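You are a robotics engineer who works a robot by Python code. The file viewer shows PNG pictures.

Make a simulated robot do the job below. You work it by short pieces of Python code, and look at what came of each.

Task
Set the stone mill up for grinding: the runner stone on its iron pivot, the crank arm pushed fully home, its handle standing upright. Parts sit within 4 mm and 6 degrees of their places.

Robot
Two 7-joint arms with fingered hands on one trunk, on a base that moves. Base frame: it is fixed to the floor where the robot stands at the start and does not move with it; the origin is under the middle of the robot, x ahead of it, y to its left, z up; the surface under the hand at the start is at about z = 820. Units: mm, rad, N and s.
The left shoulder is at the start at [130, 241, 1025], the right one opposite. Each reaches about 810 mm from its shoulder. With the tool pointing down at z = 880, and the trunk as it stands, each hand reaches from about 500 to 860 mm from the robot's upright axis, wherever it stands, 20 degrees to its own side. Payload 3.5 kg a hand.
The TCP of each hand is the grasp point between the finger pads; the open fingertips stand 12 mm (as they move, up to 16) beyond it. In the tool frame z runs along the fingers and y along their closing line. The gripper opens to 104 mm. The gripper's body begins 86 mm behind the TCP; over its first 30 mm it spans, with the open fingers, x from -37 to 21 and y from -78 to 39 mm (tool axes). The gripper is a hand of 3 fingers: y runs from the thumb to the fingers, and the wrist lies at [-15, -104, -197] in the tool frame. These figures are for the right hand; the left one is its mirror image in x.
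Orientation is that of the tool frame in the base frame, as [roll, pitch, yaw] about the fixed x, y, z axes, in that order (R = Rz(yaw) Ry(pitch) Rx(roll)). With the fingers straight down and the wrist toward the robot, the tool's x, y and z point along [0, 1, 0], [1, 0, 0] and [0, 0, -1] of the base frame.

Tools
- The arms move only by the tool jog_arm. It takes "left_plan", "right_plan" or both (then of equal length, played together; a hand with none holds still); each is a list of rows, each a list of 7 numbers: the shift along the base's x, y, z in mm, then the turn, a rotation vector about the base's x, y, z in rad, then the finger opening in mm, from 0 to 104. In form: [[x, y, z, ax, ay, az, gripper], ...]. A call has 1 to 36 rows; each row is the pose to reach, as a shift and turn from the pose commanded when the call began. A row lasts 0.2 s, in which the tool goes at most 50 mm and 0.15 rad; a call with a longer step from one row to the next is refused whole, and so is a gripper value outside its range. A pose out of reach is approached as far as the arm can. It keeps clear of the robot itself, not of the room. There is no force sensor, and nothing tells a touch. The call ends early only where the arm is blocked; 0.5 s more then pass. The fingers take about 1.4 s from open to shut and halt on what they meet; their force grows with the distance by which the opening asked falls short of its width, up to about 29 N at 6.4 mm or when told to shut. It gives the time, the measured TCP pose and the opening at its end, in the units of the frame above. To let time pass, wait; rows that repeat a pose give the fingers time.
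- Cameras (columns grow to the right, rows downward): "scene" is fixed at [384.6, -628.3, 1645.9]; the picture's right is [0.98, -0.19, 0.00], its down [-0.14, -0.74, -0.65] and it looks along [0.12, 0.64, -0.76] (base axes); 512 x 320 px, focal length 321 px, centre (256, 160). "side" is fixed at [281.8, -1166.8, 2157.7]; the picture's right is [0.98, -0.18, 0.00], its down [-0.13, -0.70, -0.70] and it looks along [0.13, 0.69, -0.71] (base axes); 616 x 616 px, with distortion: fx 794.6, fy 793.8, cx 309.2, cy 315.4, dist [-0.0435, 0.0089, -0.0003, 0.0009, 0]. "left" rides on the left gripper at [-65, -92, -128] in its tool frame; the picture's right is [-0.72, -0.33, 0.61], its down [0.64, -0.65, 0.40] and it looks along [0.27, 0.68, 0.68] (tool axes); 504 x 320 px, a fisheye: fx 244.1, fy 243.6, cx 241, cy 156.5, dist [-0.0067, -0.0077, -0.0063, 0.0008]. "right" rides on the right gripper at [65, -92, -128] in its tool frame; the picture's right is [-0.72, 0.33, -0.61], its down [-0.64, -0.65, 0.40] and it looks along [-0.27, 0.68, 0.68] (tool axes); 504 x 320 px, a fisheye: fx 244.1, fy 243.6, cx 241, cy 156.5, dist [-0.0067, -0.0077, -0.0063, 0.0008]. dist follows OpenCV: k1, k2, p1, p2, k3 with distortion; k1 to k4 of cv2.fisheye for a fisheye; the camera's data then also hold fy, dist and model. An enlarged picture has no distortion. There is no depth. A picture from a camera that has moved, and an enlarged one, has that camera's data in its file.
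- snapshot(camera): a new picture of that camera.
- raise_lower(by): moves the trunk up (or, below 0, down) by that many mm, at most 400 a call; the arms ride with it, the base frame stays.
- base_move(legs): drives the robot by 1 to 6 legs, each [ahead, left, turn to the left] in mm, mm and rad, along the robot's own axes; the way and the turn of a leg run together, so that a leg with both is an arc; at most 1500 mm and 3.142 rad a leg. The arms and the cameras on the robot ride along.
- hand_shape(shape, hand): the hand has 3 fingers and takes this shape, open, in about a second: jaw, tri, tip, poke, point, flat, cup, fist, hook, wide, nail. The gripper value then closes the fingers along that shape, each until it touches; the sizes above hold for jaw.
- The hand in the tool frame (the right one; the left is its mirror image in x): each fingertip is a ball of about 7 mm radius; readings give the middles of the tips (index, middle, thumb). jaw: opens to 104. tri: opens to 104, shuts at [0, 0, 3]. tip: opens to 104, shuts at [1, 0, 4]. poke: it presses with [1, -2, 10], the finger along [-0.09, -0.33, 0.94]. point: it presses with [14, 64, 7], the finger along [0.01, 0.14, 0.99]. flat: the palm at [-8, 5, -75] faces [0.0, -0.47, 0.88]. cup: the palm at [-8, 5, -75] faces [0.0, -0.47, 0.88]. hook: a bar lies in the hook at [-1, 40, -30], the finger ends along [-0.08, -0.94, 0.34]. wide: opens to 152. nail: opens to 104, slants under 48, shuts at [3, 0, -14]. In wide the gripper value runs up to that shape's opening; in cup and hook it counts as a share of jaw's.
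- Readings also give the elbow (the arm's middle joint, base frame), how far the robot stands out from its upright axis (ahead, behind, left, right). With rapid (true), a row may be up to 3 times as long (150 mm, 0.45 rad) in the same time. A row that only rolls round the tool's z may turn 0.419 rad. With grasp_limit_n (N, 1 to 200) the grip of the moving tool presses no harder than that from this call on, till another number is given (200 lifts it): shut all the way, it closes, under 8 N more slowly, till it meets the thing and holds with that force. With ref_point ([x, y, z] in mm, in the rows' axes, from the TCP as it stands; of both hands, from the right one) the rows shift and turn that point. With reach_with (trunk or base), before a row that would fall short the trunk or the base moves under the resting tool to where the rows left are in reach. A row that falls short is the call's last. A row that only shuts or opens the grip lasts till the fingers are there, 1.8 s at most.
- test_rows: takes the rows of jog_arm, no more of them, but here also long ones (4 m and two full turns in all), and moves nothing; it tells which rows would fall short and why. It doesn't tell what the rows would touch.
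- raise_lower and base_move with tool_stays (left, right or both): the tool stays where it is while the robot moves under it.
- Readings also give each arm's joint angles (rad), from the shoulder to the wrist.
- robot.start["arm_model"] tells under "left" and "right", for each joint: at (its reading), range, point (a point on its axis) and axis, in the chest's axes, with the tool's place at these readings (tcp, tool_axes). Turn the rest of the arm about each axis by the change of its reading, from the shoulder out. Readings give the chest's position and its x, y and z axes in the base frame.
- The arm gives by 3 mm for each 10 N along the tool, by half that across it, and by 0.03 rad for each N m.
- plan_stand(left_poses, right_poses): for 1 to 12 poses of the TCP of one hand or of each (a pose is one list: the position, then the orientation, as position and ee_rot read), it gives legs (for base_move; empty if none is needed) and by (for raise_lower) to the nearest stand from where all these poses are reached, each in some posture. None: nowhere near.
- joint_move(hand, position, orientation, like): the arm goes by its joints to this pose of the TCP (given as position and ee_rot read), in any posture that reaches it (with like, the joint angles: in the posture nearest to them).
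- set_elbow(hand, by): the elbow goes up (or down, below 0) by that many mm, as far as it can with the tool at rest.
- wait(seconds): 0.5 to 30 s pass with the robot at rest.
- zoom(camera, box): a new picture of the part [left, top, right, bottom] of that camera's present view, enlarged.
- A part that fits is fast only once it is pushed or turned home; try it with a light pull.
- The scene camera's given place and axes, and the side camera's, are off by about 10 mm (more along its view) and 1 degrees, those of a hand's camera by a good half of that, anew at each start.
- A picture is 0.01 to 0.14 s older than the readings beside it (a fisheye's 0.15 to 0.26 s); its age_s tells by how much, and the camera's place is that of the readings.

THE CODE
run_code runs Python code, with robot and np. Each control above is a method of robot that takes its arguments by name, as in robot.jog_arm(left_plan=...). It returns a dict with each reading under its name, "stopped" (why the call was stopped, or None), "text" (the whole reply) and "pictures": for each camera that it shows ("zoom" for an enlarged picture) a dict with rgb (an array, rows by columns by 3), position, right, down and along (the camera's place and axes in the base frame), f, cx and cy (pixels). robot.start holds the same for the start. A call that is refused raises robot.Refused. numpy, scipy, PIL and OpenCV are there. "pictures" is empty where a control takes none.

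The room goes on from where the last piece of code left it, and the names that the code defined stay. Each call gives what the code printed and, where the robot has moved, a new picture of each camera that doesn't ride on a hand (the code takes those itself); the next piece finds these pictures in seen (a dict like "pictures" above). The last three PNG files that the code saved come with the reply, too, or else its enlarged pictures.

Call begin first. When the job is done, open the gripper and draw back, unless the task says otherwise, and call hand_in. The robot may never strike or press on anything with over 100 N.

Request:
begin()

```text
The code runs in /workdir/runs/start0.
time: 0.0
left_position: [543.3, 163.0, 1173.5]
left_ee_rot: [3.141, 0.0, 1.572]
left_finger_gap: 103.6
left_shape: jaw
left_fingertips: [[-6.5, 59.2, 3.4], [10.4, 59.6, 4.5], [0.2, -59.7, 1.7]]
left_joint angles: [2.391, 0.494, -1.047, 1.48, 1.391, -2.011, 0.913]
left_elbow: [365.5, 362.2, 1171.8]
right_position: [444.6, -158.1, 1097.3]
right_ee_rot: [-3.14, -0.001, 1.57]
right_finger_gap: 103.9
right_shape: jaw
right_fingertips: [[7.0, 57.9, 2.8], [-10.5, 59.0, 4.0], [0.1, -59.1, 2.0]]
right_joint angles: [2.342, 0.681, -1.03, 2.058, 1.639, -2.011, 1.351]
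right_elbow: [347.1, -409.9, 1146.6]
trunk travel left (down, up): [-125.0, 629.0]
robot x, y, heading: [1.0, -1.8, 0.002]
stands out: [620.0, 240.0, 438.0, 484.0]
chest position: [110.6, -0.9, 1030.2]
chest axes: [[0.9513, 0.0, -0.3083], [0.0, 1.0, 0.0], [0.3083, 0.0, 0.9513]]
at 0 s; pictures: scene, side
```

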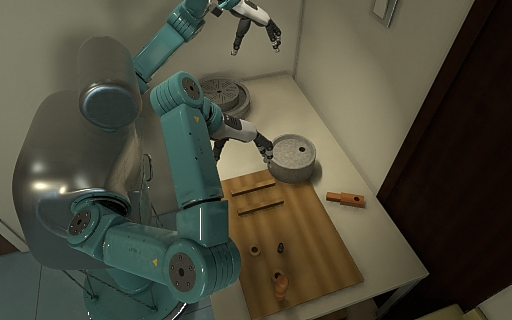

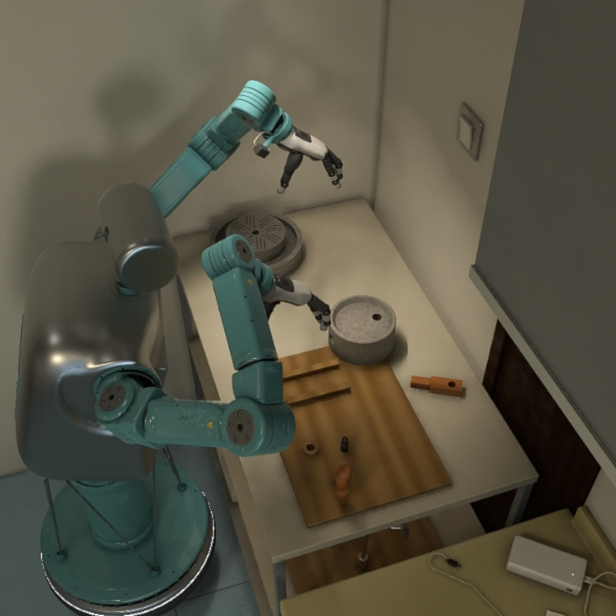

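```python
from PIL import Image
import cv2, json
print(robot.start.keys())
print(json.dumps(robot.start['arm_model'],default=str))
def save(p,name,s=1):
    im=Image.fromarray(np.asarray(p['rgb']).astype(np.uint8))
    if s!=1: im=im.resize((int(im.width*s),int(im.height*s)),Image.LANCZOS)
    im.save(name)
r=robot.zoom(camera='side',box=[200,190,320,310]); z1=r['pictures']['zoom']; save(z1,'z1.png')
print({k:(v if k!='rgb' else np.shape(v)) for k,v in z1.items()})
r=robot.zoom(camera='side',box=[310,270,480,440]); z2=r['pictures']['zoom']; save(z2,'z2.png')
r=robot.zoom(camera='side',box=[260,350,420,510]); z3=r['pictures']['zoom']; save(z3,'z3.png')
```

```text
dict_keys(['stopped', 'text', 'time', 'left_position', 'left_ee_rot', 'left_finger_gap', 'left_shape', 'left_fingertips', 'left_joint angles', 'left_elbow', 'right_position', 'right_ee_rot', 'right_finger_gap', 'right_shape', 'right_fingertips', 'right_joint angles', 'right_elbow', 'trunk travel left (down, up)', 'robot x, y, heading', 'stands out', 'chest position', 'chest axes', 'pictures', 'arm_model'])
{"left": {"at": [2.39058, 0.4934, -1.04737, 1.47934, 1.39068, -2.0101, 0.91298], "range": [[-1.15192, 2.96706], [-0.40143, 2.56563], [-2.56563, 2.56563], [0.03491, 2.51327], [-2.86234, 2.86234], [-2.00713, 2.00713], [-3.00197, 3.00197]], "point": [[20.0, 173.5, 0.0], [20.0, 240.5, 0.0], [74.4, 283.4, 58.3], [198.8, 361.4, 212.6], [213.5, 313.2, 291.4], [207.8, 177.5, 423.4], [252.8, 177.6, 391.8]], "axis": [[0.0, -1.0, 0.0], [-0.731, 0.0, 0.6824], [-0.601, -0.4736, -0.6438], [0.7947, -0.4402, -0.418], [0.0302, 0.7164, -0.697], [-0.4541, -0.6114, -0.6481], [-0.8188, -0.0005, 0.5741]], "slides": [false, false, false, false, false, false, false], "tcp": [368.0, 162.5, 268.0], "tool_axes": [[-0.0004, 1.0, 0.0002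], [0.9513, 0.0003, 0.3084], [0.3084, 0.0003, -0.9513]]}, "right": {"at": [2.34188, 0.68138, -1.03062, 2.05827, 1.63886, -2.0101, 1.35176], "range": [[-1.15192, 2.96706], [-0.40143, 2.56563], [-2.56563, 2.56563], [0.03491, 2.51327], [-2.86234, 2.86234], [-2.00713, 2.00713], [-3.00197, 3.00197]], "point": [[20.0, -173.5, 0.0], [20.0, -240.5, 0.0], [70.4, -297.5, 49.0], [188.8, -411.4, 184.7], [182.4, -339.7, 244.5], [137.8, -172.4, 321.2], [182.9, -172.4, 289.6]], "axis": [[0.0, -1.0, 0.0], [0.6969, 0.0, -0.7172], [0.557, -0.6299, 0.5413], [-0.83, -0.3995, 0.3893], [-0.2354, 0.8835, 0.4049], [0.5609, -0.2167, 0.799], [0.8184, 0.0, -0.5746]], "slides": [false, false, false, false, false, false, false], "tcp": [297.9, -157.3, 165.6], "tool_axes": [[-0.0004, 1.0, -0.0005], [0.9514, 0.0005, 0.3078], [0.3078, -0.0003, -0.9514]]}}
{'position': array([  281.8, -1166.8,  2157.7]), 'right': array([ 0.9831, -0.1833,  0.    ]), 'down': array([-0.131 , -0.7023, -0.6998]), 'along': array([ 0.1283,  0.6879, -0.7144]), 'f': 4065.9, 'cx': 560.3, 'cy': 643.7, 'age_s': 0.05, 'rgb': (616, 616, 3)}
at 0 s; pictures: z1.png, z2.png, z3.png
```

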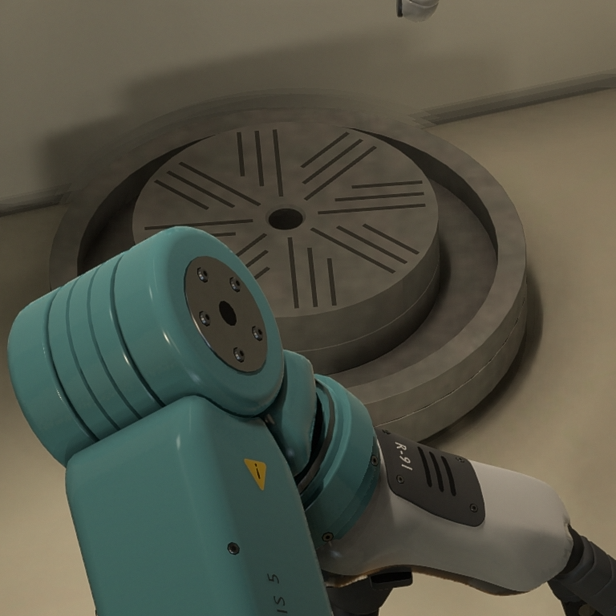

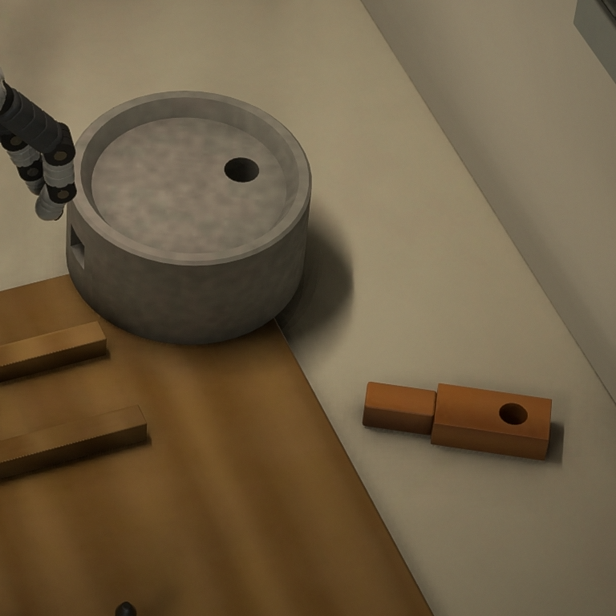

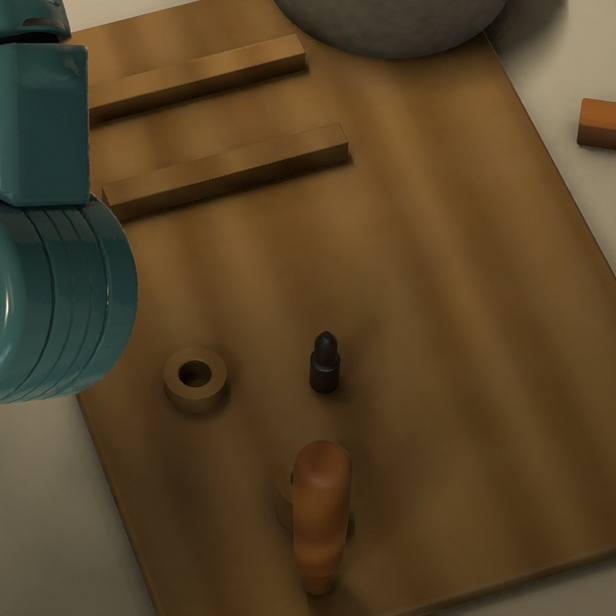

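```python
for c in ['left','right']:
    r=robot.snapshot(camera=c); p=r['pictures'][c]; save(p,c+'.png',2)
    print({k:(v if k!='rgb' else np.shape(v)) for k,v in p.items()})
r=robot.zoom(camera='scene',box=[200,160,390,320]); z4=r['pictures']['zoom']; save(z4,'z4.png')
print({k:(v if k!='rgb' else np.shape(v)) for k,v in z4.items()})
```

```text
{'position': array([ 451.4,   97.5, 1301.9]), 'right': array([-0.3267, -0.7183, -0.6142]), 'down': array([-0.6516,  0.6419, -0.4042]), 'along': array([ 0.6847,  0.2681, -0.6778]), 'f': 244.1, 'cx': 241.0, 'cy': 156.5, 'fy': 243.6, 'dist': array([-0.0067, -0.0077, -0.0063,  0.0008]), 'model': 'fisheye', 'age_s': 0.195, 'rgb': (320, 504, 3)}
{'position': array([ 353.9,  -92.9, 1223.7]), 'right': array([ 0.3259, -0.719 ,  0.6139]), 'down': array([-0.652 , -0.6411, -0.4047]), 'along': array([ 0.6846, -0.2684, -0.6778]), 'f': 244.1, 'cx': 241.0, 'cy': 156.5, 'fy': 243.6, 'dist': array([-0.0067, -0.0077, -0.0063,  0.0008]), 'model': 'fisheye', 'age_s': 0.245, 'rgb': (320, 504, 3)}
{'position': array([ 384.6, -628.3, 1645.9]), 'right': array([ 0.9816, -0.1911,  0.    ]), 'down': array([-0.1445, -0.7424, -0.6541]), 'along': array([ 0.125 ,  0.6421, -0.7564]), 'f': 641.4, 'cx': 178.0, 'cy': 0.0, 'age_s': 0.061, 'rgb': (320, 512, 3)}
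at 0 s; pictures: left.png, right.png, z4.png
```

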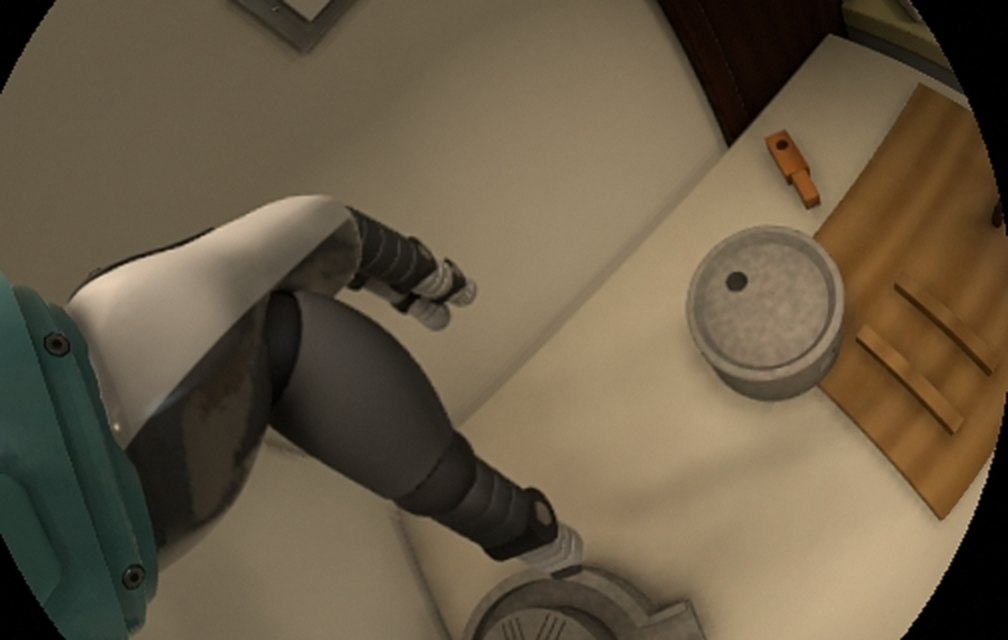

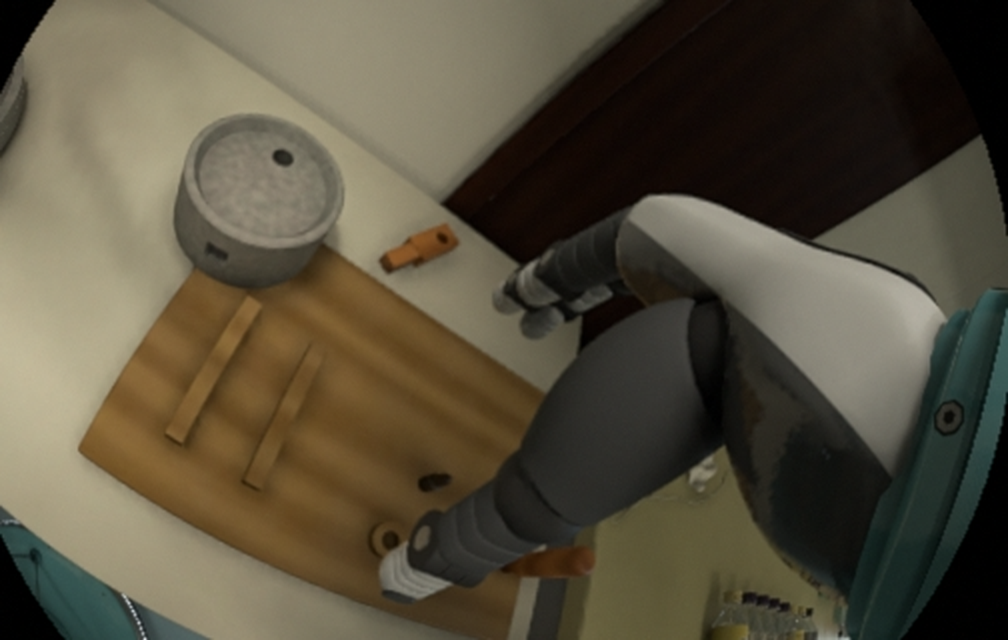

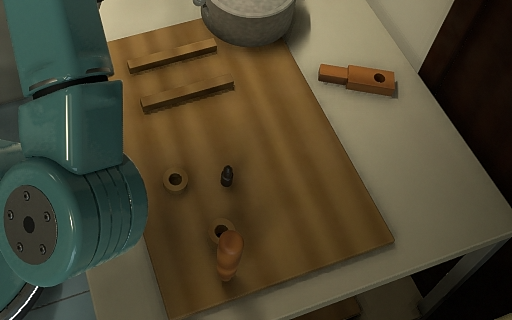

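```python
from scipy.spatial.transform import Rotation as Rot
from scipy.optimize import least_squares
np.set_printoptions(precision=3,suppress=True,linewidth=160)
def Rc(p): return np.array([p['right'],p['down'],p['along']],float).T
def norm_pt(p,u,v):
    fx=p['f']; fy=p.get('fy',fx)
    K=np.array([[fx,0,p['cx']],[0,fy,p['cy']],[0,0,1]],float)
    if 'dist' in p and p['dist'] is not None:
        d=np.array(p['dist'],float)
        if p.get('model')=='fisheye':
            x=(u-p['cx'])/fx; y=(v-p['cy'])/fy; td=np.hypot(x,y); t=td
            for _ in range(20):
                t=td/(1+d[0]*t**2+d[1]*t**4+d[2]*t**6+d[3]*t**8)
            if td<1e-9: return np.array([0,0,1.])
            return np.array([np.sin(t)*x/td,np.sin(t)*y/td,np.cos(t)])
        q=cv2.undistortPoints(np.array([[[u,v]]],float),K,d)[0,0]
        w=np.array([q[0],q[1],1]); return w/np.linalg.norm(w)
    w=np.array([(u-p['cx'])/fx,(v-p['cy'])/fy,1]); return w/np.linalg.norm(w)
def ray(p,u,v): 
    d=Rc(p)@norm_pt(p,u,v); return np.array(p['position'],float), d/np.linalg.norm(d)
def onz(p,u,v,z):
    o,d=ray(p,u,v); return o+d*(z-o[2])/d[2]
def proj(p,X):
    X=np.atleast_2d(np.array(X,float)); c=(X-np.array(p['position']))@Rc(p)
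    fx=p['f']; fy=p.get('fy',fx)
    if 'dist' in p and p['dist'] is not None:
        d=np.array(p['dist'],float)
        if p.get('model')=='fisheye':
            r=np.hypot(c[:,0],c[:,1]); t=np.arctan2(r,c[:,2]); td=t*(1+d[0]*t**2+d[1]*t**4+d[2]*t**6+d[3]*t**8)
            s=td/np.maximum(r,1e-9)
            return np.c_[c[:,0]*s*fx+p['cx'],c[:,1]*s*fy+p['cy']].squeeze()
        x=c[:,0]/c[:,2]; y=c[:,1]/c[:,2]; r2=x*x+y*y; k=1+d[0]*r2+d[1]*r2**2+d[4]*r2**3
        xd=x*k+2*d[2]*x*y+d[3]*(r2+2*x*x); yd=y*k+d[2]*(r2+2*y*y)+2*d[3]*x*y
        return np.c_[xd*fx+p['cx'],yd*fy+p['cy']].squeeze()
    return np.c_[c[:,0]/c[:,2]*fx+p['cx'],c[:,1]/c[:,2]*fy+p['cy']].squeeze()
def tri(obs):
    A=np.zeros((3,3)); b=np.zeros(3); rs=[]
    for p,u,v in obs:
        o,d=ray(p,u,v); M=np.eye(3)-np.outer(d,d); A+=M; b+=M@o; rs.append((o,d))
    X=np.linalg.solve(A,b)
    return X,[round(float(np.linalg.norm(np.cross(X-o,d))),1) for o,d in rs]
L0=robot.snapshot(camera='left')['pictures']['left']; R0=robot.snapshot(camera='right')['pictures']['right']
print('feed hole',tri([(z2,241,169),(L0,736/2,281/2),(R0,283/2,157/2)]))
print('crank hole',tri([(z2,513,413),(L0,782/2,145/2),(R0,442/2,237/2),(z4,379,77)]))
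print('ring',tri([(z3,195,373),(R0,390/2,540/2),(z4,175,179)]))
print('pivot tip',tri([(z3,326,333),(R0,450/2,479/2),(z4,228,166)]))
print('handle top',tri([(z3,323,460),(R0,586/2,560/2),(z4,231,240)]))
for n,uv in dict(bed=(286,218),l=(133,213),r=(439,215)).items():
    for z in (880,900): print(n,z,onz(z1,*uv,z))
for n,uv in dict(l=(70,180),r=(312,180),t=(190,91),b=(190,265)).items():
    for z in (890,910): print(n,z,onz(z2,*uv,z))
for n,uv in dict(a=(363,425),b=(431,434),c=(432,444),d=(546,459)).items():
    print(n,onz(z2,*uv,820))
```

```text
feed hole (array([661.96 ,  19.549, 898.307]), [7.9, 7.6, 0.5])
crank hole (array([ 783.767, -155.808,  845.246]), [5.5, 3.7, 2.7, 1.0])
ring (array([ 455.278, -259.998,  845.009]), [4.4, 4.8, 4.0])
pivot tip (array([ 521.594, -271.041,  878.837]), [4.7, 3.8, 3.2])
handle top (array([ 492.925, -386.939,  943.75 ]), [4.9, 4.8, 3.4])
bed 880 [432.646 375.288 880.   ]
bed 900 [430.285 351.15  900.   ]
l 880 [359.346 392.849 880.   ]
l 900 [358.132 368.435 900.   ]
r 880 [506.745 363.807 880.   ]
r 900 [503.224 339.849 900.   ]
l 890 [550.925  32.31  890.   ]
l 910 [546.68   13.392 910.   ]
r 890 [697.229   5.032 890.   ]
r 910 [690.675 -13.456 910.   ]
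t 890 [641.51   95.354 890.   ]
t 910 [635.835  75.442 910.   ]
b 890 [607.235 -50.147 890.   ]
b 910 [602.101 -67.764 910.   ]
a [ 697.318 -133.889  820.   ]
b [ 735.382 -148.017  820.   ]
c [ 733.774 -155.482  820.   ]
d [ 796.94  -178.817  820.   ]
at 0 s; pictures: none, as the robot has not moved
```

```python
S0=robot.start['pictures']['side']; C0=robot.start['pictures']['scene']
for n,uv in dict(farleft=(363,197),farright=(537,478),nearright=(273,561),nearleft=(172,238),b1=(308,527),b2=(451,484),b3=(388,360)).items():
    print(n,onz(S0,*uv,820))
print('wall corner', onz(S0,373,205,820), 'floor line', onz(S0,0,477,0), onz(S0,25,470,0))
print('base rim',onz(S0,215,530,150),onz(S0,40,540,150))
print(onz(C0,292,74,820),onz(C0,430,273,820),onz(C0,364,281,826),onz(C0,249,319,826))
r=robot.zoom(camera='side',box=[0,200,400,600]); save(r['pictures']['zoom'],'a.png',1.5)
r=robot.zoom(camera='side',box=[150,100,450,400]); save(r['pictures']['zoom'],'b.png',1.5)
```

```text
farleft [752.155 544.626 820.   ]
farright [ 880.858 -402.467  820.   ]
nearright [ 342.815 -480.637  820.   ]
nearleft [221.714 465.305 820.   ]
b1 [ 417.877 -424.389  820.   ]
b2 [ 709.833 -383.791  820.   ]
b3 [669.511 -48.281 820.   ]
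wall corner [770.743 504.652 820.   ] floor line [-434.331  380.923    0.   ] [-356.471  393.858    0.   ]
base rim [227.691 -14.503 150.   ] [-257.098   41.056  150.   ]
[774.011 536.973 820.   ] [ 892.308 -396.627  820.   ] [ 712.372 -385.044  826.   ] [ 408.827 -417.239  826.   ]
at 0 s; pictures: a.png, b.png
```

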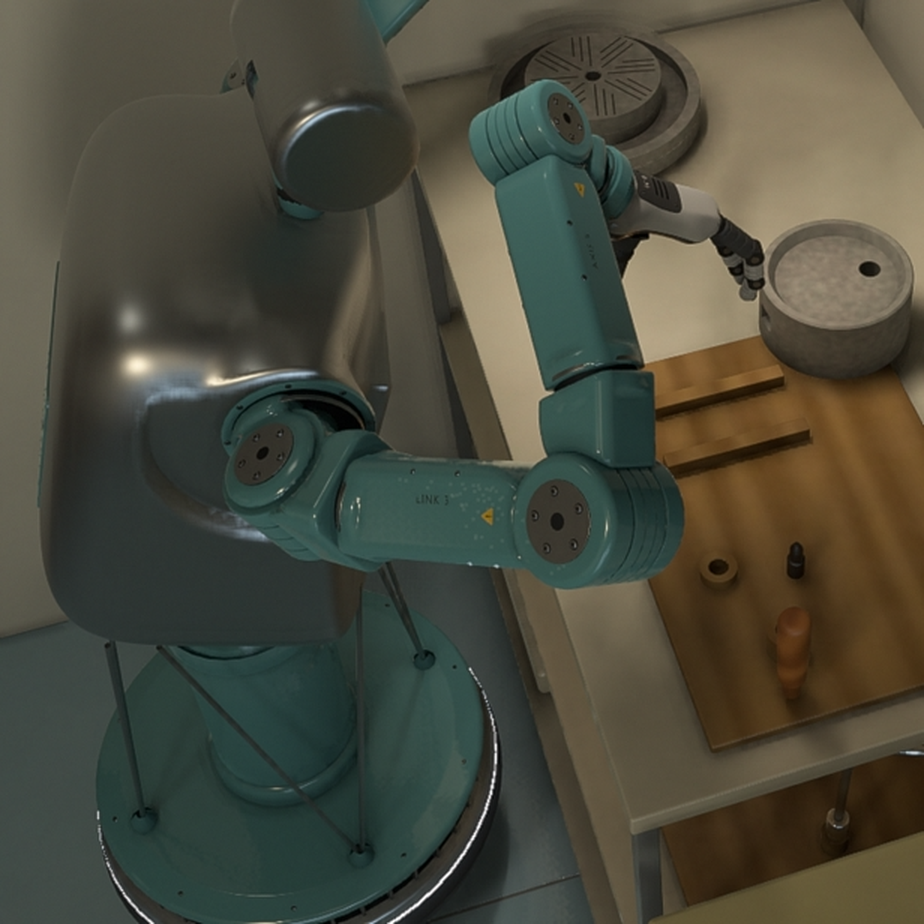

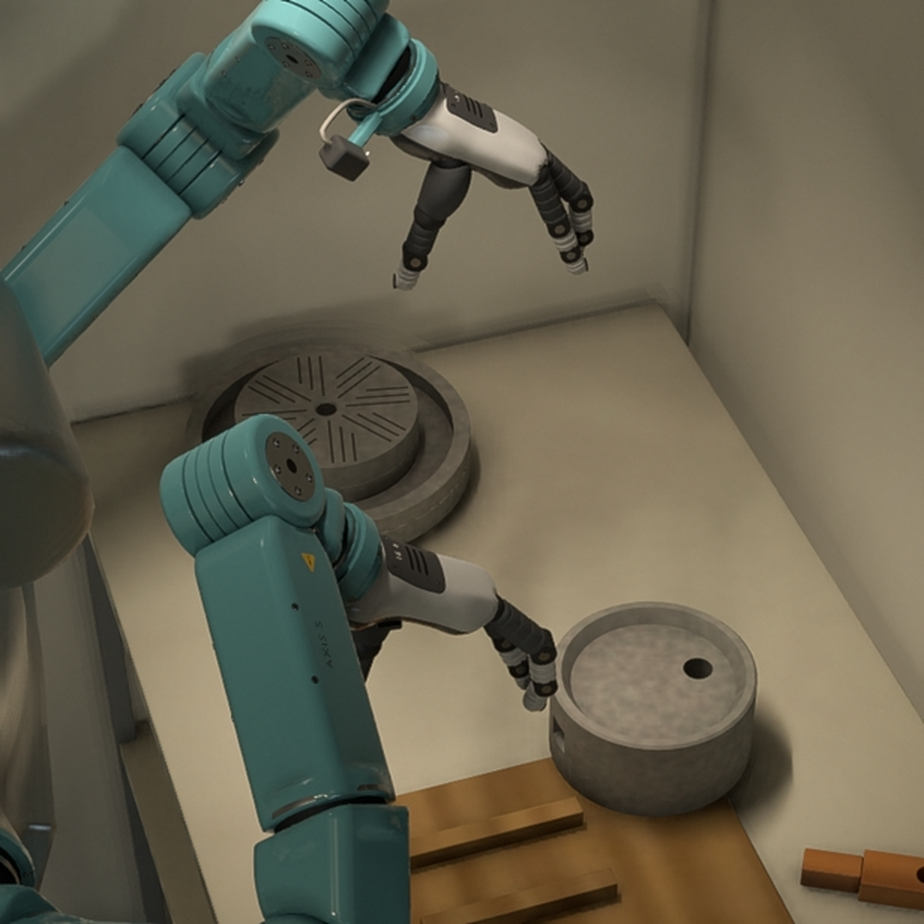

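```python
ST={'r':robot.start}
def upd(r):
    if 'left_position' in r: ST['r']=r
    if r.get('stopped'): print('STOPPED:',r['stopped'])
    return r
def pose(h,r=None):
    r=r or ST['r']
    return np.array(r[h+'_position'],float), Rot.from_euler('xyz',r[h+'_ee_rot']).as_matrix()
Rdown=np.array([[0,1,0],[1,0,0],[0,0,-1.]]).T
def Rz(d): return Rot.from_euler('z',d,degrees=True).as_matrix()
def Ry(d): return Rot.from_euler('y',d,degrees=True).as_matrix()
def Rx(d): return Rot.from_euler('x',d,degrees=True).as_matrix()
def ori(yaw=0,pitch=0,roll=0):
    # pitch>0: fingers tilt forward (away from wrist)
    return Rz(yaw)@Ry(-pitch)@Rx(roll)@Rdown
def eul(R): return Rot.from_matrix(R).as_euler('xyz')
CMD={h:list(pose(h)) for h in ('left','right')}
GR={'left':104.,'right':104.}
def rows_to(h,P,R,n,g=None,ease=True):
    P0,R0_=CMD[h]; dp=np.array(P,float)-P0; rv=Rot.from_matrix(R@R0_.T).as_rotvec()
    g=GR[h] if g is None else g
    out=[]
    for i in range(1,n+1):
        s=i/n
        if ease and n>=4: s=0.5*s+0.5*(3*s*s-2*s**3)
        out.append([*(dp*s),*(rv*s),g])
    return [[float(x) for x in r] for r in out]
def nrows(h,P,R,step,ang):
    P0,R0_=CMD[h]
    return int(max(1,np.ceil(1.25*np.linalg.norm(np.array(P)-P0)/step),np.ceil(1.25*np.linalg.norm(Rot.from_matrix(R@R0_.T).as_rotvec())/ang)))
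def show(h=None):
    r=ST['r']
    for k in ([h] if h else ['left','right']):
        P,R=pose(k)
        print(k,'P',P,'err',P-CMD[k][0],'rerr(deg)',np.degrees(Rot.from_matrix(R@CMD[k][1].T).as_rotvec()),'gap',r[k+'_finger_gap'],'elb',r[k+'_elbow'],'q',r[k+'_joint angles'])
    print('t',r['time'],'base',r['robot x, y, heading'],'out',r['stands out'],'chest',r['chest position'])
def go(h,P=None,R=None,g=None,step=35,ang=0.12,test=False,hold=0,quiet=False,**kw):
    P=CMD[h][0].copy() if P is None else np.array(P,float); R=CMD[h][1].copy() if R is None else R
    n=nrows(h,P,R,step,ang); assert n+hold<=36,n
    rows=rows_to(h,P,R,n,g); rows+= [rows[-1]]*hold
    if test:
        t=robot.test_rows(**{h+'_plan':rows}); print(t['text']); return t
    r=upd(robot.jog_arm(**{h+'_plan':rows},**kw))
    if g is not None: GR[h]=g
    CMD[h]=[P,R]
    if r.get('stopped') or 'short' in r['text']:
        print(r['text'][:600]); CMD[h]=list(pose(h))
    if not quiet: show(h)
    return r
def sync(h=None):
    for k in ([h] if h else ['left','right']): CMD[k]=list(pose(k))
def snap(c):
    r=robot.snapshot(camera=c); p=dict(r['pictures'][c]); p['cam']=c
    if c in('left','right'): p['tool']=pose(c)
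    return p
def zoom(c,box):
    r=robot.zoom(camera=c,box=[float(b) for b in box]); p=dict(r['pictures']['zoom']); p['cam']=c
    if c in('left','right'): p['tool']=pose(c)
    return p
go('right',[480,-220,1060],ori(0,0),test=True)
r=go('right',[480,-220,1060],ori(0,0))
print(r['text']); print(r['pictures'].keys())
p=snap('right'); save(p,'a.png',2)
```

```text
every row is in reach
right fingertips at the last pose, as now bent (base frame): [[539.0, -213.0, 1056.0], [540.0, -230.0, 1055.0], [422.0, -219.0, 1057.0]]
right P [ 478.1 -216.2 1059.7] err [-1.9  3.8 -0.3] rerr(deg) [0.057 0.091 0.069] gap 103.9 elb [303.8, -470.5, 1127.5] q [2.391, 0.941, -1.255, 2.107, 1.602, -1.785, 1.155]
t 1.1 base [1.0, -1.8, 0.002] out [619.0, 240.0, 437.0, 536.0] chest [111.3, 0.5, 1027.8]
time: 1.1
left_position: [542.8, 162.9, 1172.7]
left_ee_rot: [3.139, 0.0, 1.572]
left_finger_gap: 103.6
left_shape: jaw
left_fingertips: [[-6.5, 59.2, 3.4], [10.4, 59.6, 4.5], [0.2, -59.7, 1.7]]
left_joint angles: [2.402, 0.489, -1.045, 1.471, 1.393, -2.016, 0.909]
left_elbow: [366.7, 361.1, 1170.8]
right_position: [478.1, -216.2, 1059.7]
right_ee_rot: [-3.14, -0.001, 1.572]
right_finger_gap: 103.9
right_shape: jaw
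right_fingertips: [[7.0, 57.9, 2.8], [-10.5, 59.0, 4.0], [0.1, -59.1, 2.0]]
right_joint angles: [2.391, 0.941, -1.255, 2.107, 1.602, -1.785, 1.155]
right_elbow: [303.8, -470.5, 1127.5]
right joints allow a turn about the tool's z of: [2.269, -2.793]
trunk travel left (down, up): [-125.0, 629.0]
robot x, y, heading: [1.0, -1.8, 0.002]
stands out: [619.0, 240.0, 437.0, 536.0]
chest position: [111.3, 0.5, 1027.8]
chest axes: [[0.9503, 0.0, -0.3113], [0.0, 1.0, -0.0001], [0.3113, 0.0001, 0.9503]]
dict_keys([])
at 1 s; pictures: scene, side, a.png
```

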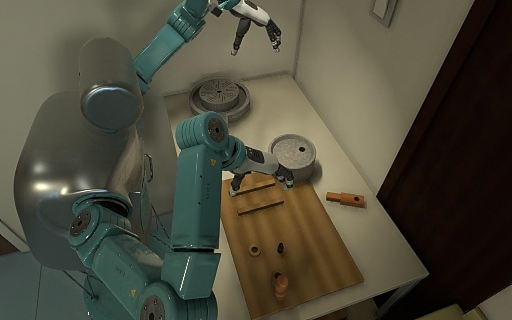

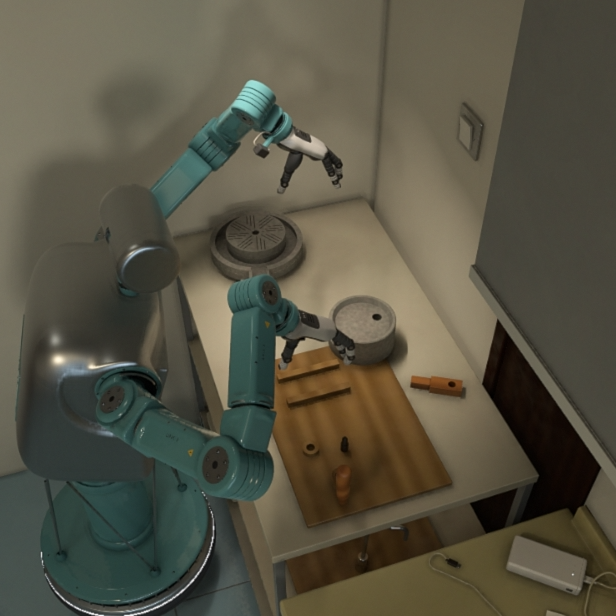

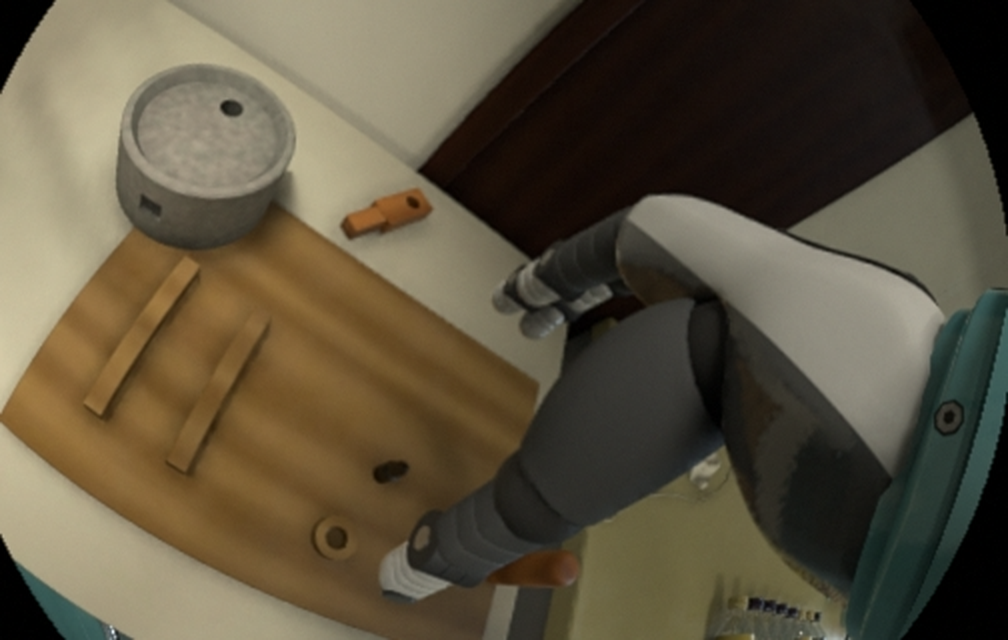

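```python
upd(robot.wait(seconds=1)); show()
a=zoom('side',[205,190,309,294]); save(a,'a.png',1.5); BEDS=a
b=zoom('right',[45,20,165,140]); save(b,'b.png',2); print({k:(v if k!='rgb' else np.shape(v)) for k,v in b.items()})
c=zoom('right',[140,200,260,300]); save(c,'c.png',2)
```

```text
left P [ 543.8  161.7 1172.4] err [ 0.5 -1.3 -1.1] rerr(deg) [0. 0. 0.] gap 103.6 elb [366.7, 361.1, 1170.8] q [2.4, 0.49, -1.045, 1.471, 1.391, -2.016, 0.911]
right P [ 478.2 -215.9 1059.3] err [-1.8  4.1 -0.7] rerr(deg) [ 0.057  0.091 -0.046] gap 103.9 elb [303.8, -470.5, 1127.5] q [2.391, 0.939, -1.255, 2.108, 1.6, -1.787, 1.157]
t 2.1 base [1.0, -1.8, 0.002] out [620.0, 240.0, 437.0, 536.0] chest [111.6, 0.4, 1027.8]
{'position': array([ 387.4, -150.7, 1184.9]), 'right': array([ 0.328, -0.718,  0.615]), 'down': array([-0.653, -0.642, -0.402]), 'along': array([ 0.683, -0.27 , -0.679]), 'f': 529.8, 'cx': 674.8, 'cy': 505.9, 'age_s': 0.241, 'rgb': (504, 504, 3), 'cam': 'right', 'tool': (array([ 478.2, -215.9, 1059.3]), array([[ 0.001,  1.   , -0.002],
       [ 1.   , -0.001,  0.001],
       [ 0.001, -0.002, -1.   ]]))}
at 2 s; pictures: scene, side, a.png, b.png, c.png
```

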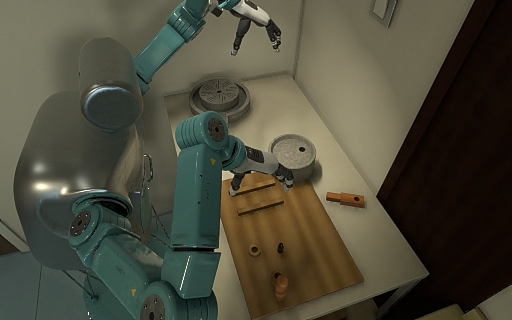

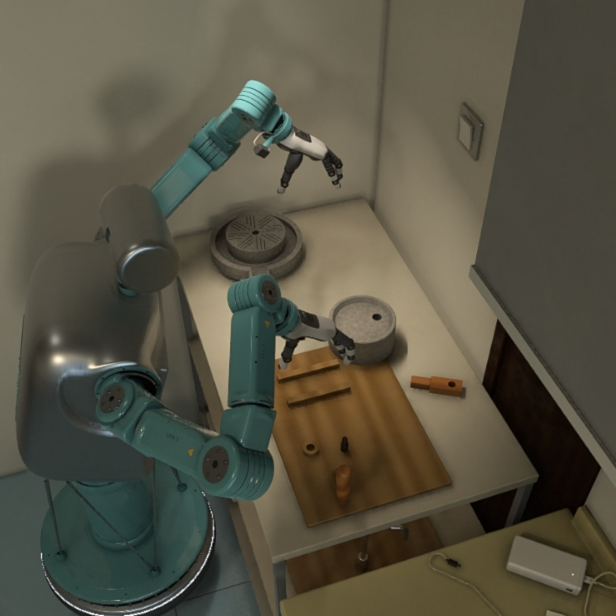

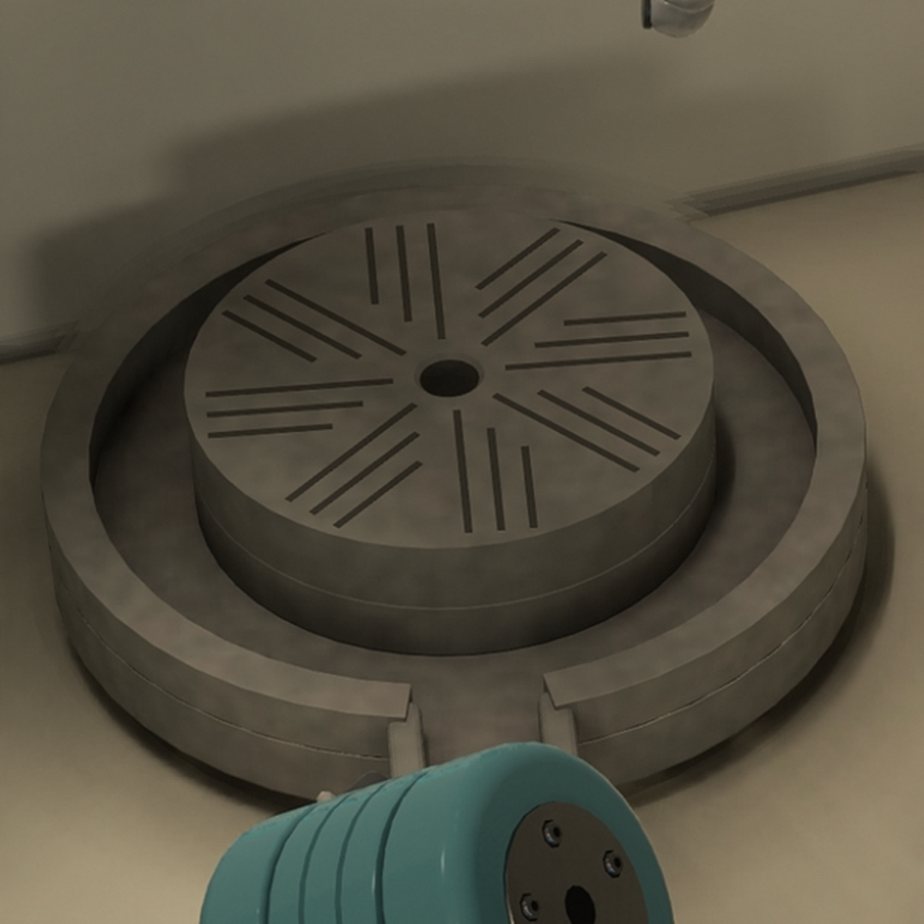

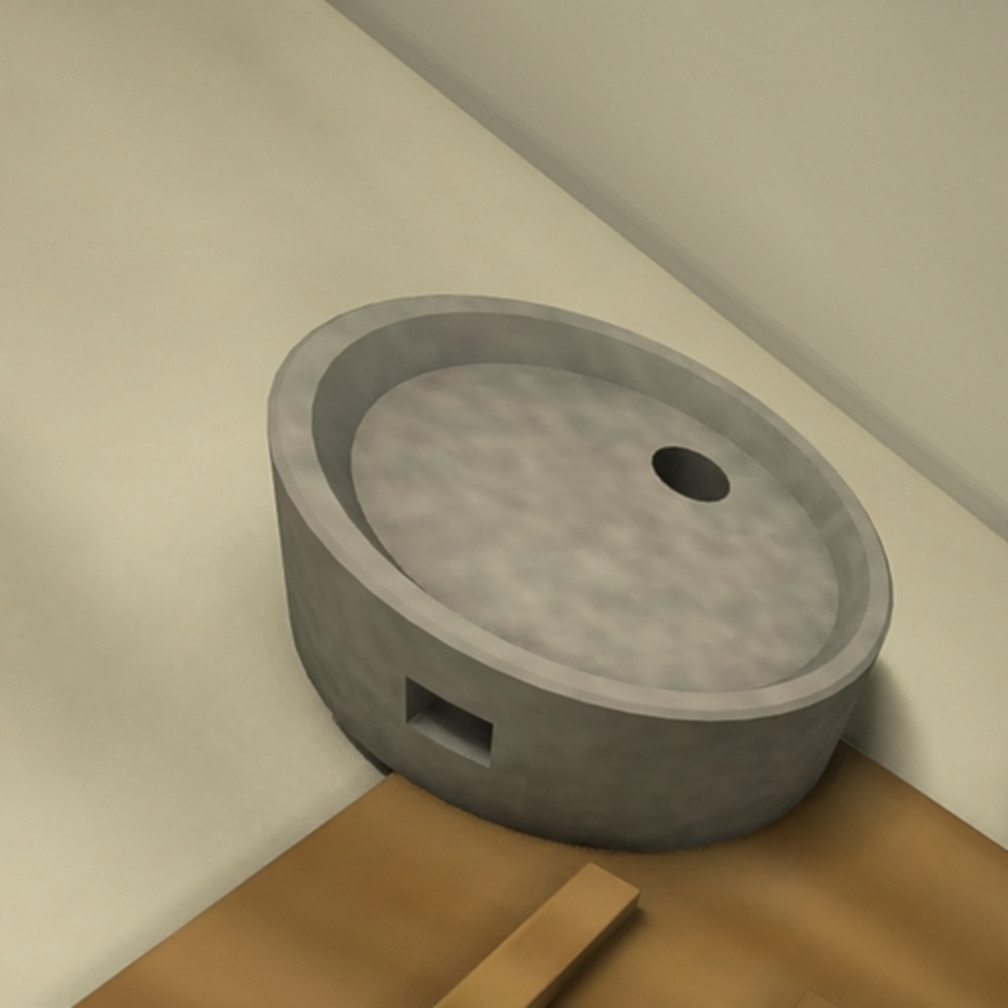

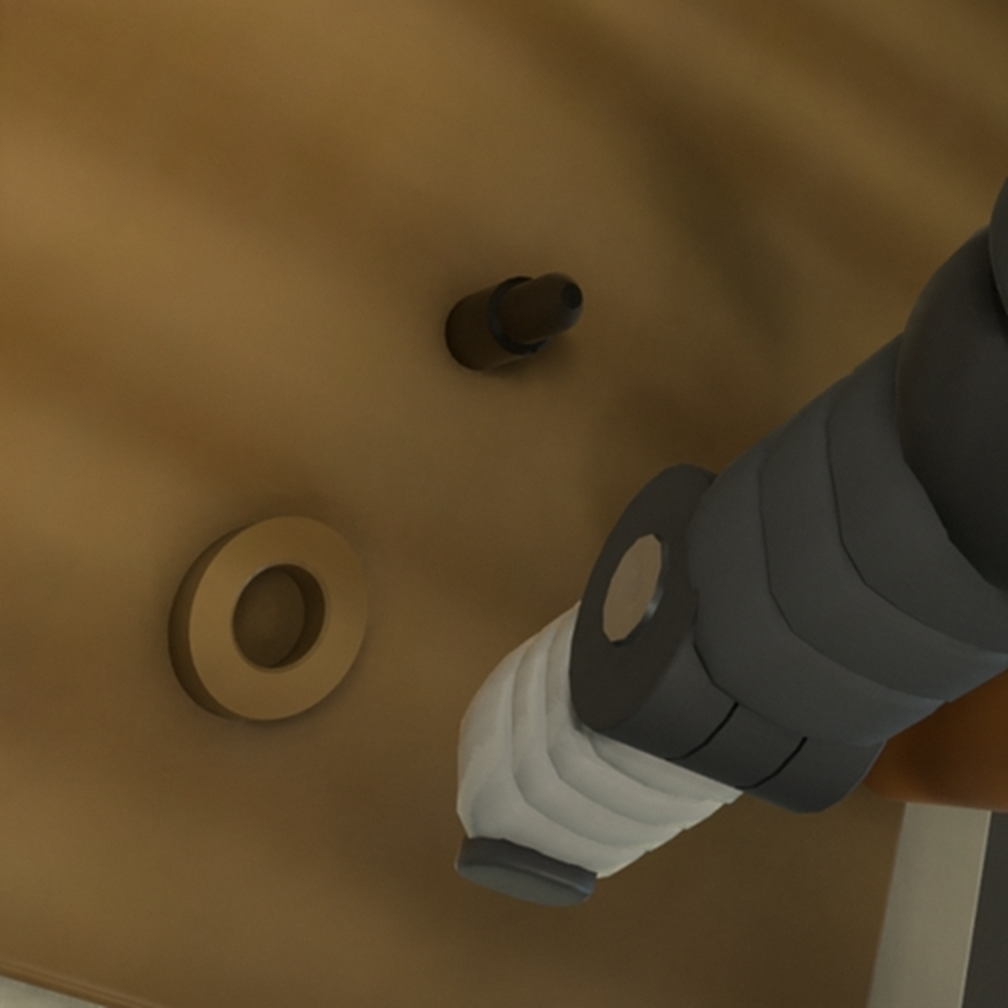

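```python
import time
from scipy import ndimage as ndi
SZ={'side':(616,616),'scene':(512,320),'left':(504,320),'right':(504,320)}
def zoom_at(c,X,half,base=None,minpx=None):
    base=base or snap(c)
    uv=proj(base,X); d=np.linalg.norm(np.array(X)-base['position'])
    h=max(half*base['f']/d, minpx or (SZ[c][1]/12)); W,H=SZ[c]
    hw=h*(W/H if c=='scene' else 1)
    u=np.clip(uv[0],hw,W-hw); v=np.clip(uv[1],h,H-h)
    return zoom(c,[u-hw,v-h,u+hw,v+h])
def gray(p): return np.asarray(p['rgb']).astype(float).mean(2)
def rect(p,X,half,res=0.2,ex=(1,0,0),ey=(0,1,0)):
    # rectified view of plane through X; image right = ex, up = ey
    n=int(2*half/res); a=(np.arange(n)-n/2+.5)*res
    A,B=np.meshgrid(a,-a)
    Pn=np.array(X)+A.reshape(-1,1)*np.array(ex)+B.reshape(-1,1)*np.array(ey)
    uv=proj(p,Pn).astype(np.float32)
    return cv2.remap(np.asarray(p['rgb']).astype(np.uint8),uv[:,0].reshape(n,n)-0.5*PIXOFF,uv[:,1].reshape(n,n)-0.5*PIXOFF,cv2.INTER_LINEAR)
PIXOFF=1
def fitc(pts):
    pts=np.array(pts); keep=np.ones(len(pts),bool)
    for _ in range(5):
        q=pts[keep]; A=np.c_[2*q,np.ones(len(q))]; s=np.linalg.lstsq(A,(q**2).sum(1),rcond=None)[0]
        c=s[:2]; r=np.sqrt(s[2]+c@c); e=np.linalg.norm(pts-c,axis=1)-r
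        keep=np.abs(e)<max(2.0*np.sqrt(np.mean(e[keep]**2)),1e-3)
    return c,r,np.sqrt(np.mean(e[keep]**2)),keep.mean()
def find_hole(p,X,r,search=14,res=0.2):
    half=r+search+4; im=rect(p,X,half,res); g=ndi.gaussian_filter(im.astype(float).mean(2),1.2); n=g.shape[0]
    yy,xx=np.mgrid[-int((r+3)/res):int((r+3)/res)+1,-int((r+3)/res):int((r+3)/res)+1]; rr=np.hypot(xx,yy)*res
    k=(rr>r+0.7)*(rr<r+3)/((rr>r+0.7)*(rr<r+3)).sum()-(rr<r-0.7)/(rr<r-0.7).sum()
    sc=cv2.filter2D(np.log(g+5),-1,k); Y,Xx=np.mgrid[:n,:n]; sc[np.hypot(Y-n/2,Xx-n/2)*res>search]=-9
    cy,cx=np.unravel_index(sc.argmax(),sc.shape); c=np.array([cx,cy],float); rp=r/res
    for it in range(2):
        pts=[]
        for t in np.linspace(0,2*np.pi,90,endpoint=False):
            s=np.arange(rp-2.0/res,rp+2.0/res,0.25); d=np.array([np.cos(t),np.sin(t)]); q=c+s[:,None]*d
            v=ndi.map_coordinates(g,[q[:,1],q[:,0]],order=3); dv=np.gradient(v); pts.append(q[dv.argmax()])
        c,rp,e,fr=fitc(pts)
    Xn=np.array(X,float)+[(c[0]+.5-n/2)*res,-(c[1]+.5-n/2)*res,0]
    vis=im.copy(); cv2.circle(vis,(int(c[0]*16),int(c[1]*16)),int(rp*16),(0,255,0),1,cv2.LINE_AA,4)
    return Xn,rp*res,e*res,vis
def sheet(ims,name,cols=4,size=256,labels=None):
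    rows=(len(ims)+cols-1)//cols; S=np.zeros((rows*size,cols*size,3),np.uint8)
    for i,m in enumerate(ims):
        m=np.asarray(m).astype(np.uint8); s=size/max(m.shape[:2]); m=cv2.resize(m,(int(m.shape[1]*s),int(m.shape[0]*s)),interpolation=cv2.INTER_CUBIC if s>1 else cv2.INTER_AREA).copy()
        if labels: cv2.putText(m,str(labels[i]),(4,14),0,0.45,(255,255,0),1)
        S[i//cols*size:i//cols*size+m.shape[0],i%cols*size:i%cols*size+m.shape[1]]=m
    Image.fromarray(S).save(name)
FEAT={'feed':(np.array([662,19.5,895.]),10.5),'crank':(np.array([784,-156,843.]),8.3),'ring':(np.array([455,-260,842.]),9.),'bed':(np.array([430,355,897.]),8.5)}
OBS=[]
def observe(c,names,search=16):
    base=snap(c); out=[]
    for n in names:
        X,r=FEAT[n]; uv=proj(base,X); W,H=SZ[c]
        if not(8<uv[0]<W-8 and 8<uv[1]<H-8): print(c,n,'out of view',uv); continue
        z=zoom_at(c,X,35,base); Xn,rr,e,vis=find_hole(z,X,r,search)
        o=dict(cam=c,name=n,p=z,X=Xn,r=rr,e=e,vis=vis,i=len(OBS)); OBS.append(o); out.append(o)
        print(o['i'],c,n,Xn,'r %.2f e %.2f'%(rr,e))
    return out
def osheet(os_,name='a.png'): sheet([o['vis'] for o in os_],name,labels=['%d %s %s'%(o['i'],o['cam'],o['name']) for o in os_])
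t0=time.time()
os_=observe('side',FEAT)+observe('scene',FEAT)+observe('right',['feed','crank','ring'])+observe('left',['feed','crank'])
osheet(os_); print(time.time()-t0)
```

```text
0 side feed [655.238  16.731 895.   ] r 10.74 e 0.04
1 side crank [ 779.647 -159.781  843.   ] r 8.31 e 0.05
2 side ring [ 453.139 -263.026  842.   ] r 8.49 e 0.03
3 side bed [430.237 354.019 897.   ] r 8.27 e 0.04
4 scene feed [661.411  24.787 895.   ] r 10.83 e 0.07
5 scene crank [ 784.036 -155.986  843.   ] r 8.39 e 0.08
6 scene ring [ 453.633 -255.859  842.   ] r 8.68 e 0.05
7 scene bed [436.964 369.637 897.   ] r 8.31 e 0.14
8 right feed [661.733  19.061 895.   ] r 10.71 e 0.07
9 right crank [ 785.208 -156.296  843.   ] r 8.31 e 0.06
10 right ring [ 459.775 -262.235  842.   ] r 8.65 e 0.04
11 left feed [671.189  19.714 895.   ] r 10.84 e 0.04
12 left crank [ 789.589 -157.687  843.   ] r 8.36 e 0.04
10.516273736953735
at 2 s; pictures: a.png
```

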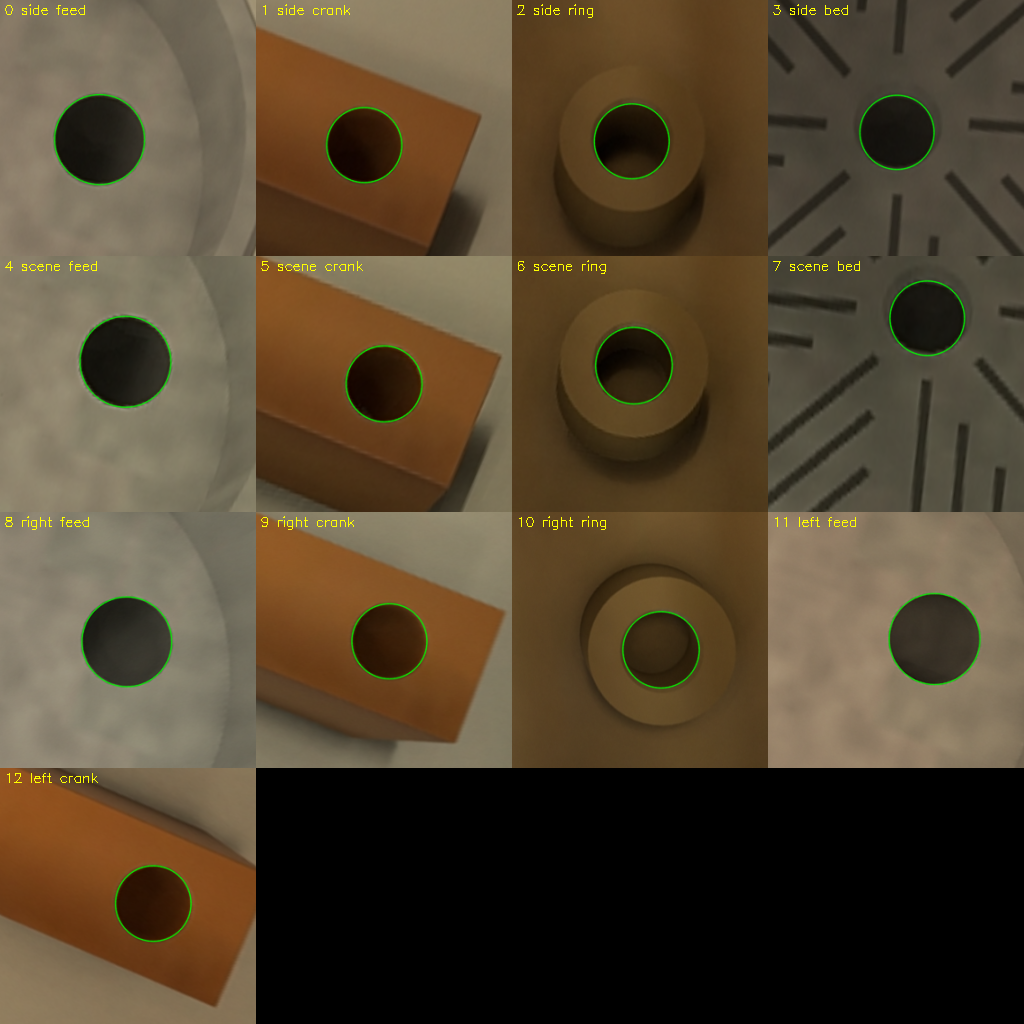

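```python
views=[([560,-230,1030],ori(-20,0)),([660,-260,1000],ori(25,-15)),([600,-150,1030],ori(35,10)),([520,-100,1060],ori(60,0))]
allo=[]
for P,R in views:
    go('right',P,R); upd(robot.wait(seconds=0.5)); show('right')
    allo+=observe('right',FEAT)
osheet(allo)
```

```text
right P [ 558.6 -227.5 1029.2] err [-1.4  2.5 -0.8] rerr(deg) [0.07  0.193 0.015] gap 103.9 elb [339.6, -436.7, 1120.5] q [2.307, 0.801, -1.388, 1.894, 1.358, -1.834, 1.34]
t 3.4 base [1.0, -1.8, 0.002] out [630.0, 240.0, 437.0, 504.0] chest [111.5, 0.4, 1027.8]
right P [ 558.8 -227.4 1029.2] err [-1.2  2.6 -0.8] rerr(deg) [0.031 0.086 0.13 ] gap 103.9 elb [339.6, -436.7, 1120.5] q [2.307, 0.801, -1.388, 1.895, 1.356, -1.833, 1.34]
t 3.9 base [1.0, -1.8, 0.002] out [630.0, 240.0, 437.0, 504.0] chest [111.6, 0.4, 1027.8]
13 right feed [661.328  20.777 895.   ] r 10.74 e 0.06
14 right crank [ 784.459 -155.016  843.   ] r 8.31 e 0.06
right ring out of view [164.456 317.565]
right bed out of view [-98.909 138.418]
right P [ 660.6 -259.1  999.1] err [ 0.6  0.9 -0.9] rerr(deg) [0.188 0.138 0.05 ] gap 103.9 elb [382.5, -385.3, 1097.8] q [2.126, 0.592, -1.33, 1.045, 1.552, -1.618, 0.038]
t 6.0 base [1.0, -1.8, 0.002] out [745.0, 240.0, 440.0, 454.0] chest [109.1, 0.7, 1034.9]
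right P [ 660.4 -259.2  999. ] err [ 0.4  0.8 -1. ] rerr(deg) [-0.023 -0.087 -0.065] gap 103.9 elb [383.2, -383.8, 1100.7] q [2.128, 0.593, -1.33, 1.049, 1.55, -1.616, 0.042]
t 6.5 base [1.0, -1.8, 0.002] out [745.0, 240.0, 440.0, 454.0] chest [109.1, 0.7, 1034.9]
15 right feed [665.422  19.264 895.   ] r 10.84 e 0.06
16 right crank [ 790.787 -158.351  843.   ] r 8.41 e 0.06
17 right ring [ 459.651 -264.235  842.   ] r 8.62 e 0.04
right bed out of view [ -7.24  -40.635]
right P [ 599.6 -146.5 1030.4] err [-0.4  3.5  0.4] rerr(deg) [ 0.087 -0.223  0.077] gap 103.9 elb [349.0, -438.9, 1076.9] q [2.044, 0.81, -1.194, 1.794, 1.471, -1.269, 0.421]
t 8.0 base [1.0, -1.8, 0.002] out [669.0, 240.0, 440.0, 513.0] chest [109.0, 0.1, 1036.9]
right P [ 599.4 -146.9 1030.5] err [-0.6  3.1  0.5] rerr(deg) [ 0.115 -0.064  0.134] gap 103.9 elb [349.0, -438.9, 1076.9] q [2.044, 0.81, -1.192, 1.791, 1.475, -1.271, 0.417]
t 8.5 base [1.0, -1.8, 0.002] out [669.0, 240.0, 440.0, 513.0] chest [108.9, 0.2, 1037.0]
18 right feed [665.523  17.177 895.   ] r 10.77 e 0.07
19 right crank [ 790.103 -158.704  843.   ] r 8.37 e 0.05
right ring out of view [ 90.722 382.935]
right bed out of view [19.559 -6.681]
right P [ 520.2  -97.8 1058.5] err [ 0.2  2.2 -1.5] rerr(deg) [ 0.001 -0.067  0.172] gap 103.9 elb [372.9, -404.5, 1101.4] q [2.114, 0.651, -1.112, 1.723, 1.792, -1.48, 0.136]
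t 10.0 base [1.0, -1.8, 0.002] out [620.0, 240.0, 440.0, 477.0] chest [108.8, 0.1, 1037.0]
right P [ 520.5  -97.7 1058.3] err [ 0.5  2.3 -1.7] rerr(deg) [ 0.157 -0.025  0.   ] gap 103.9 elb [372.9, -404.5, 1101.4] q [2.112, 0.651, -1.112, 1.723, 1.794, -1.48, 0.136]
t 10.5 base [1.0, -1.8, 0.002] out [620.0, 240.0, 440.0, 477.0] chest [108.9, 0.2, 1037.0]
20 right feed [670.843  19.64  895.   ] r 11.02 e 0.06
21 right crank [ 796.449 -159.065  843.   ] r 8.50 e 0.05
right ring out of view [106.583 349.555]
22 right bed [443.524 353.246 897.   ] r 7.87 e 0.30
at 10 s; pictures: scene, side, a.png
```

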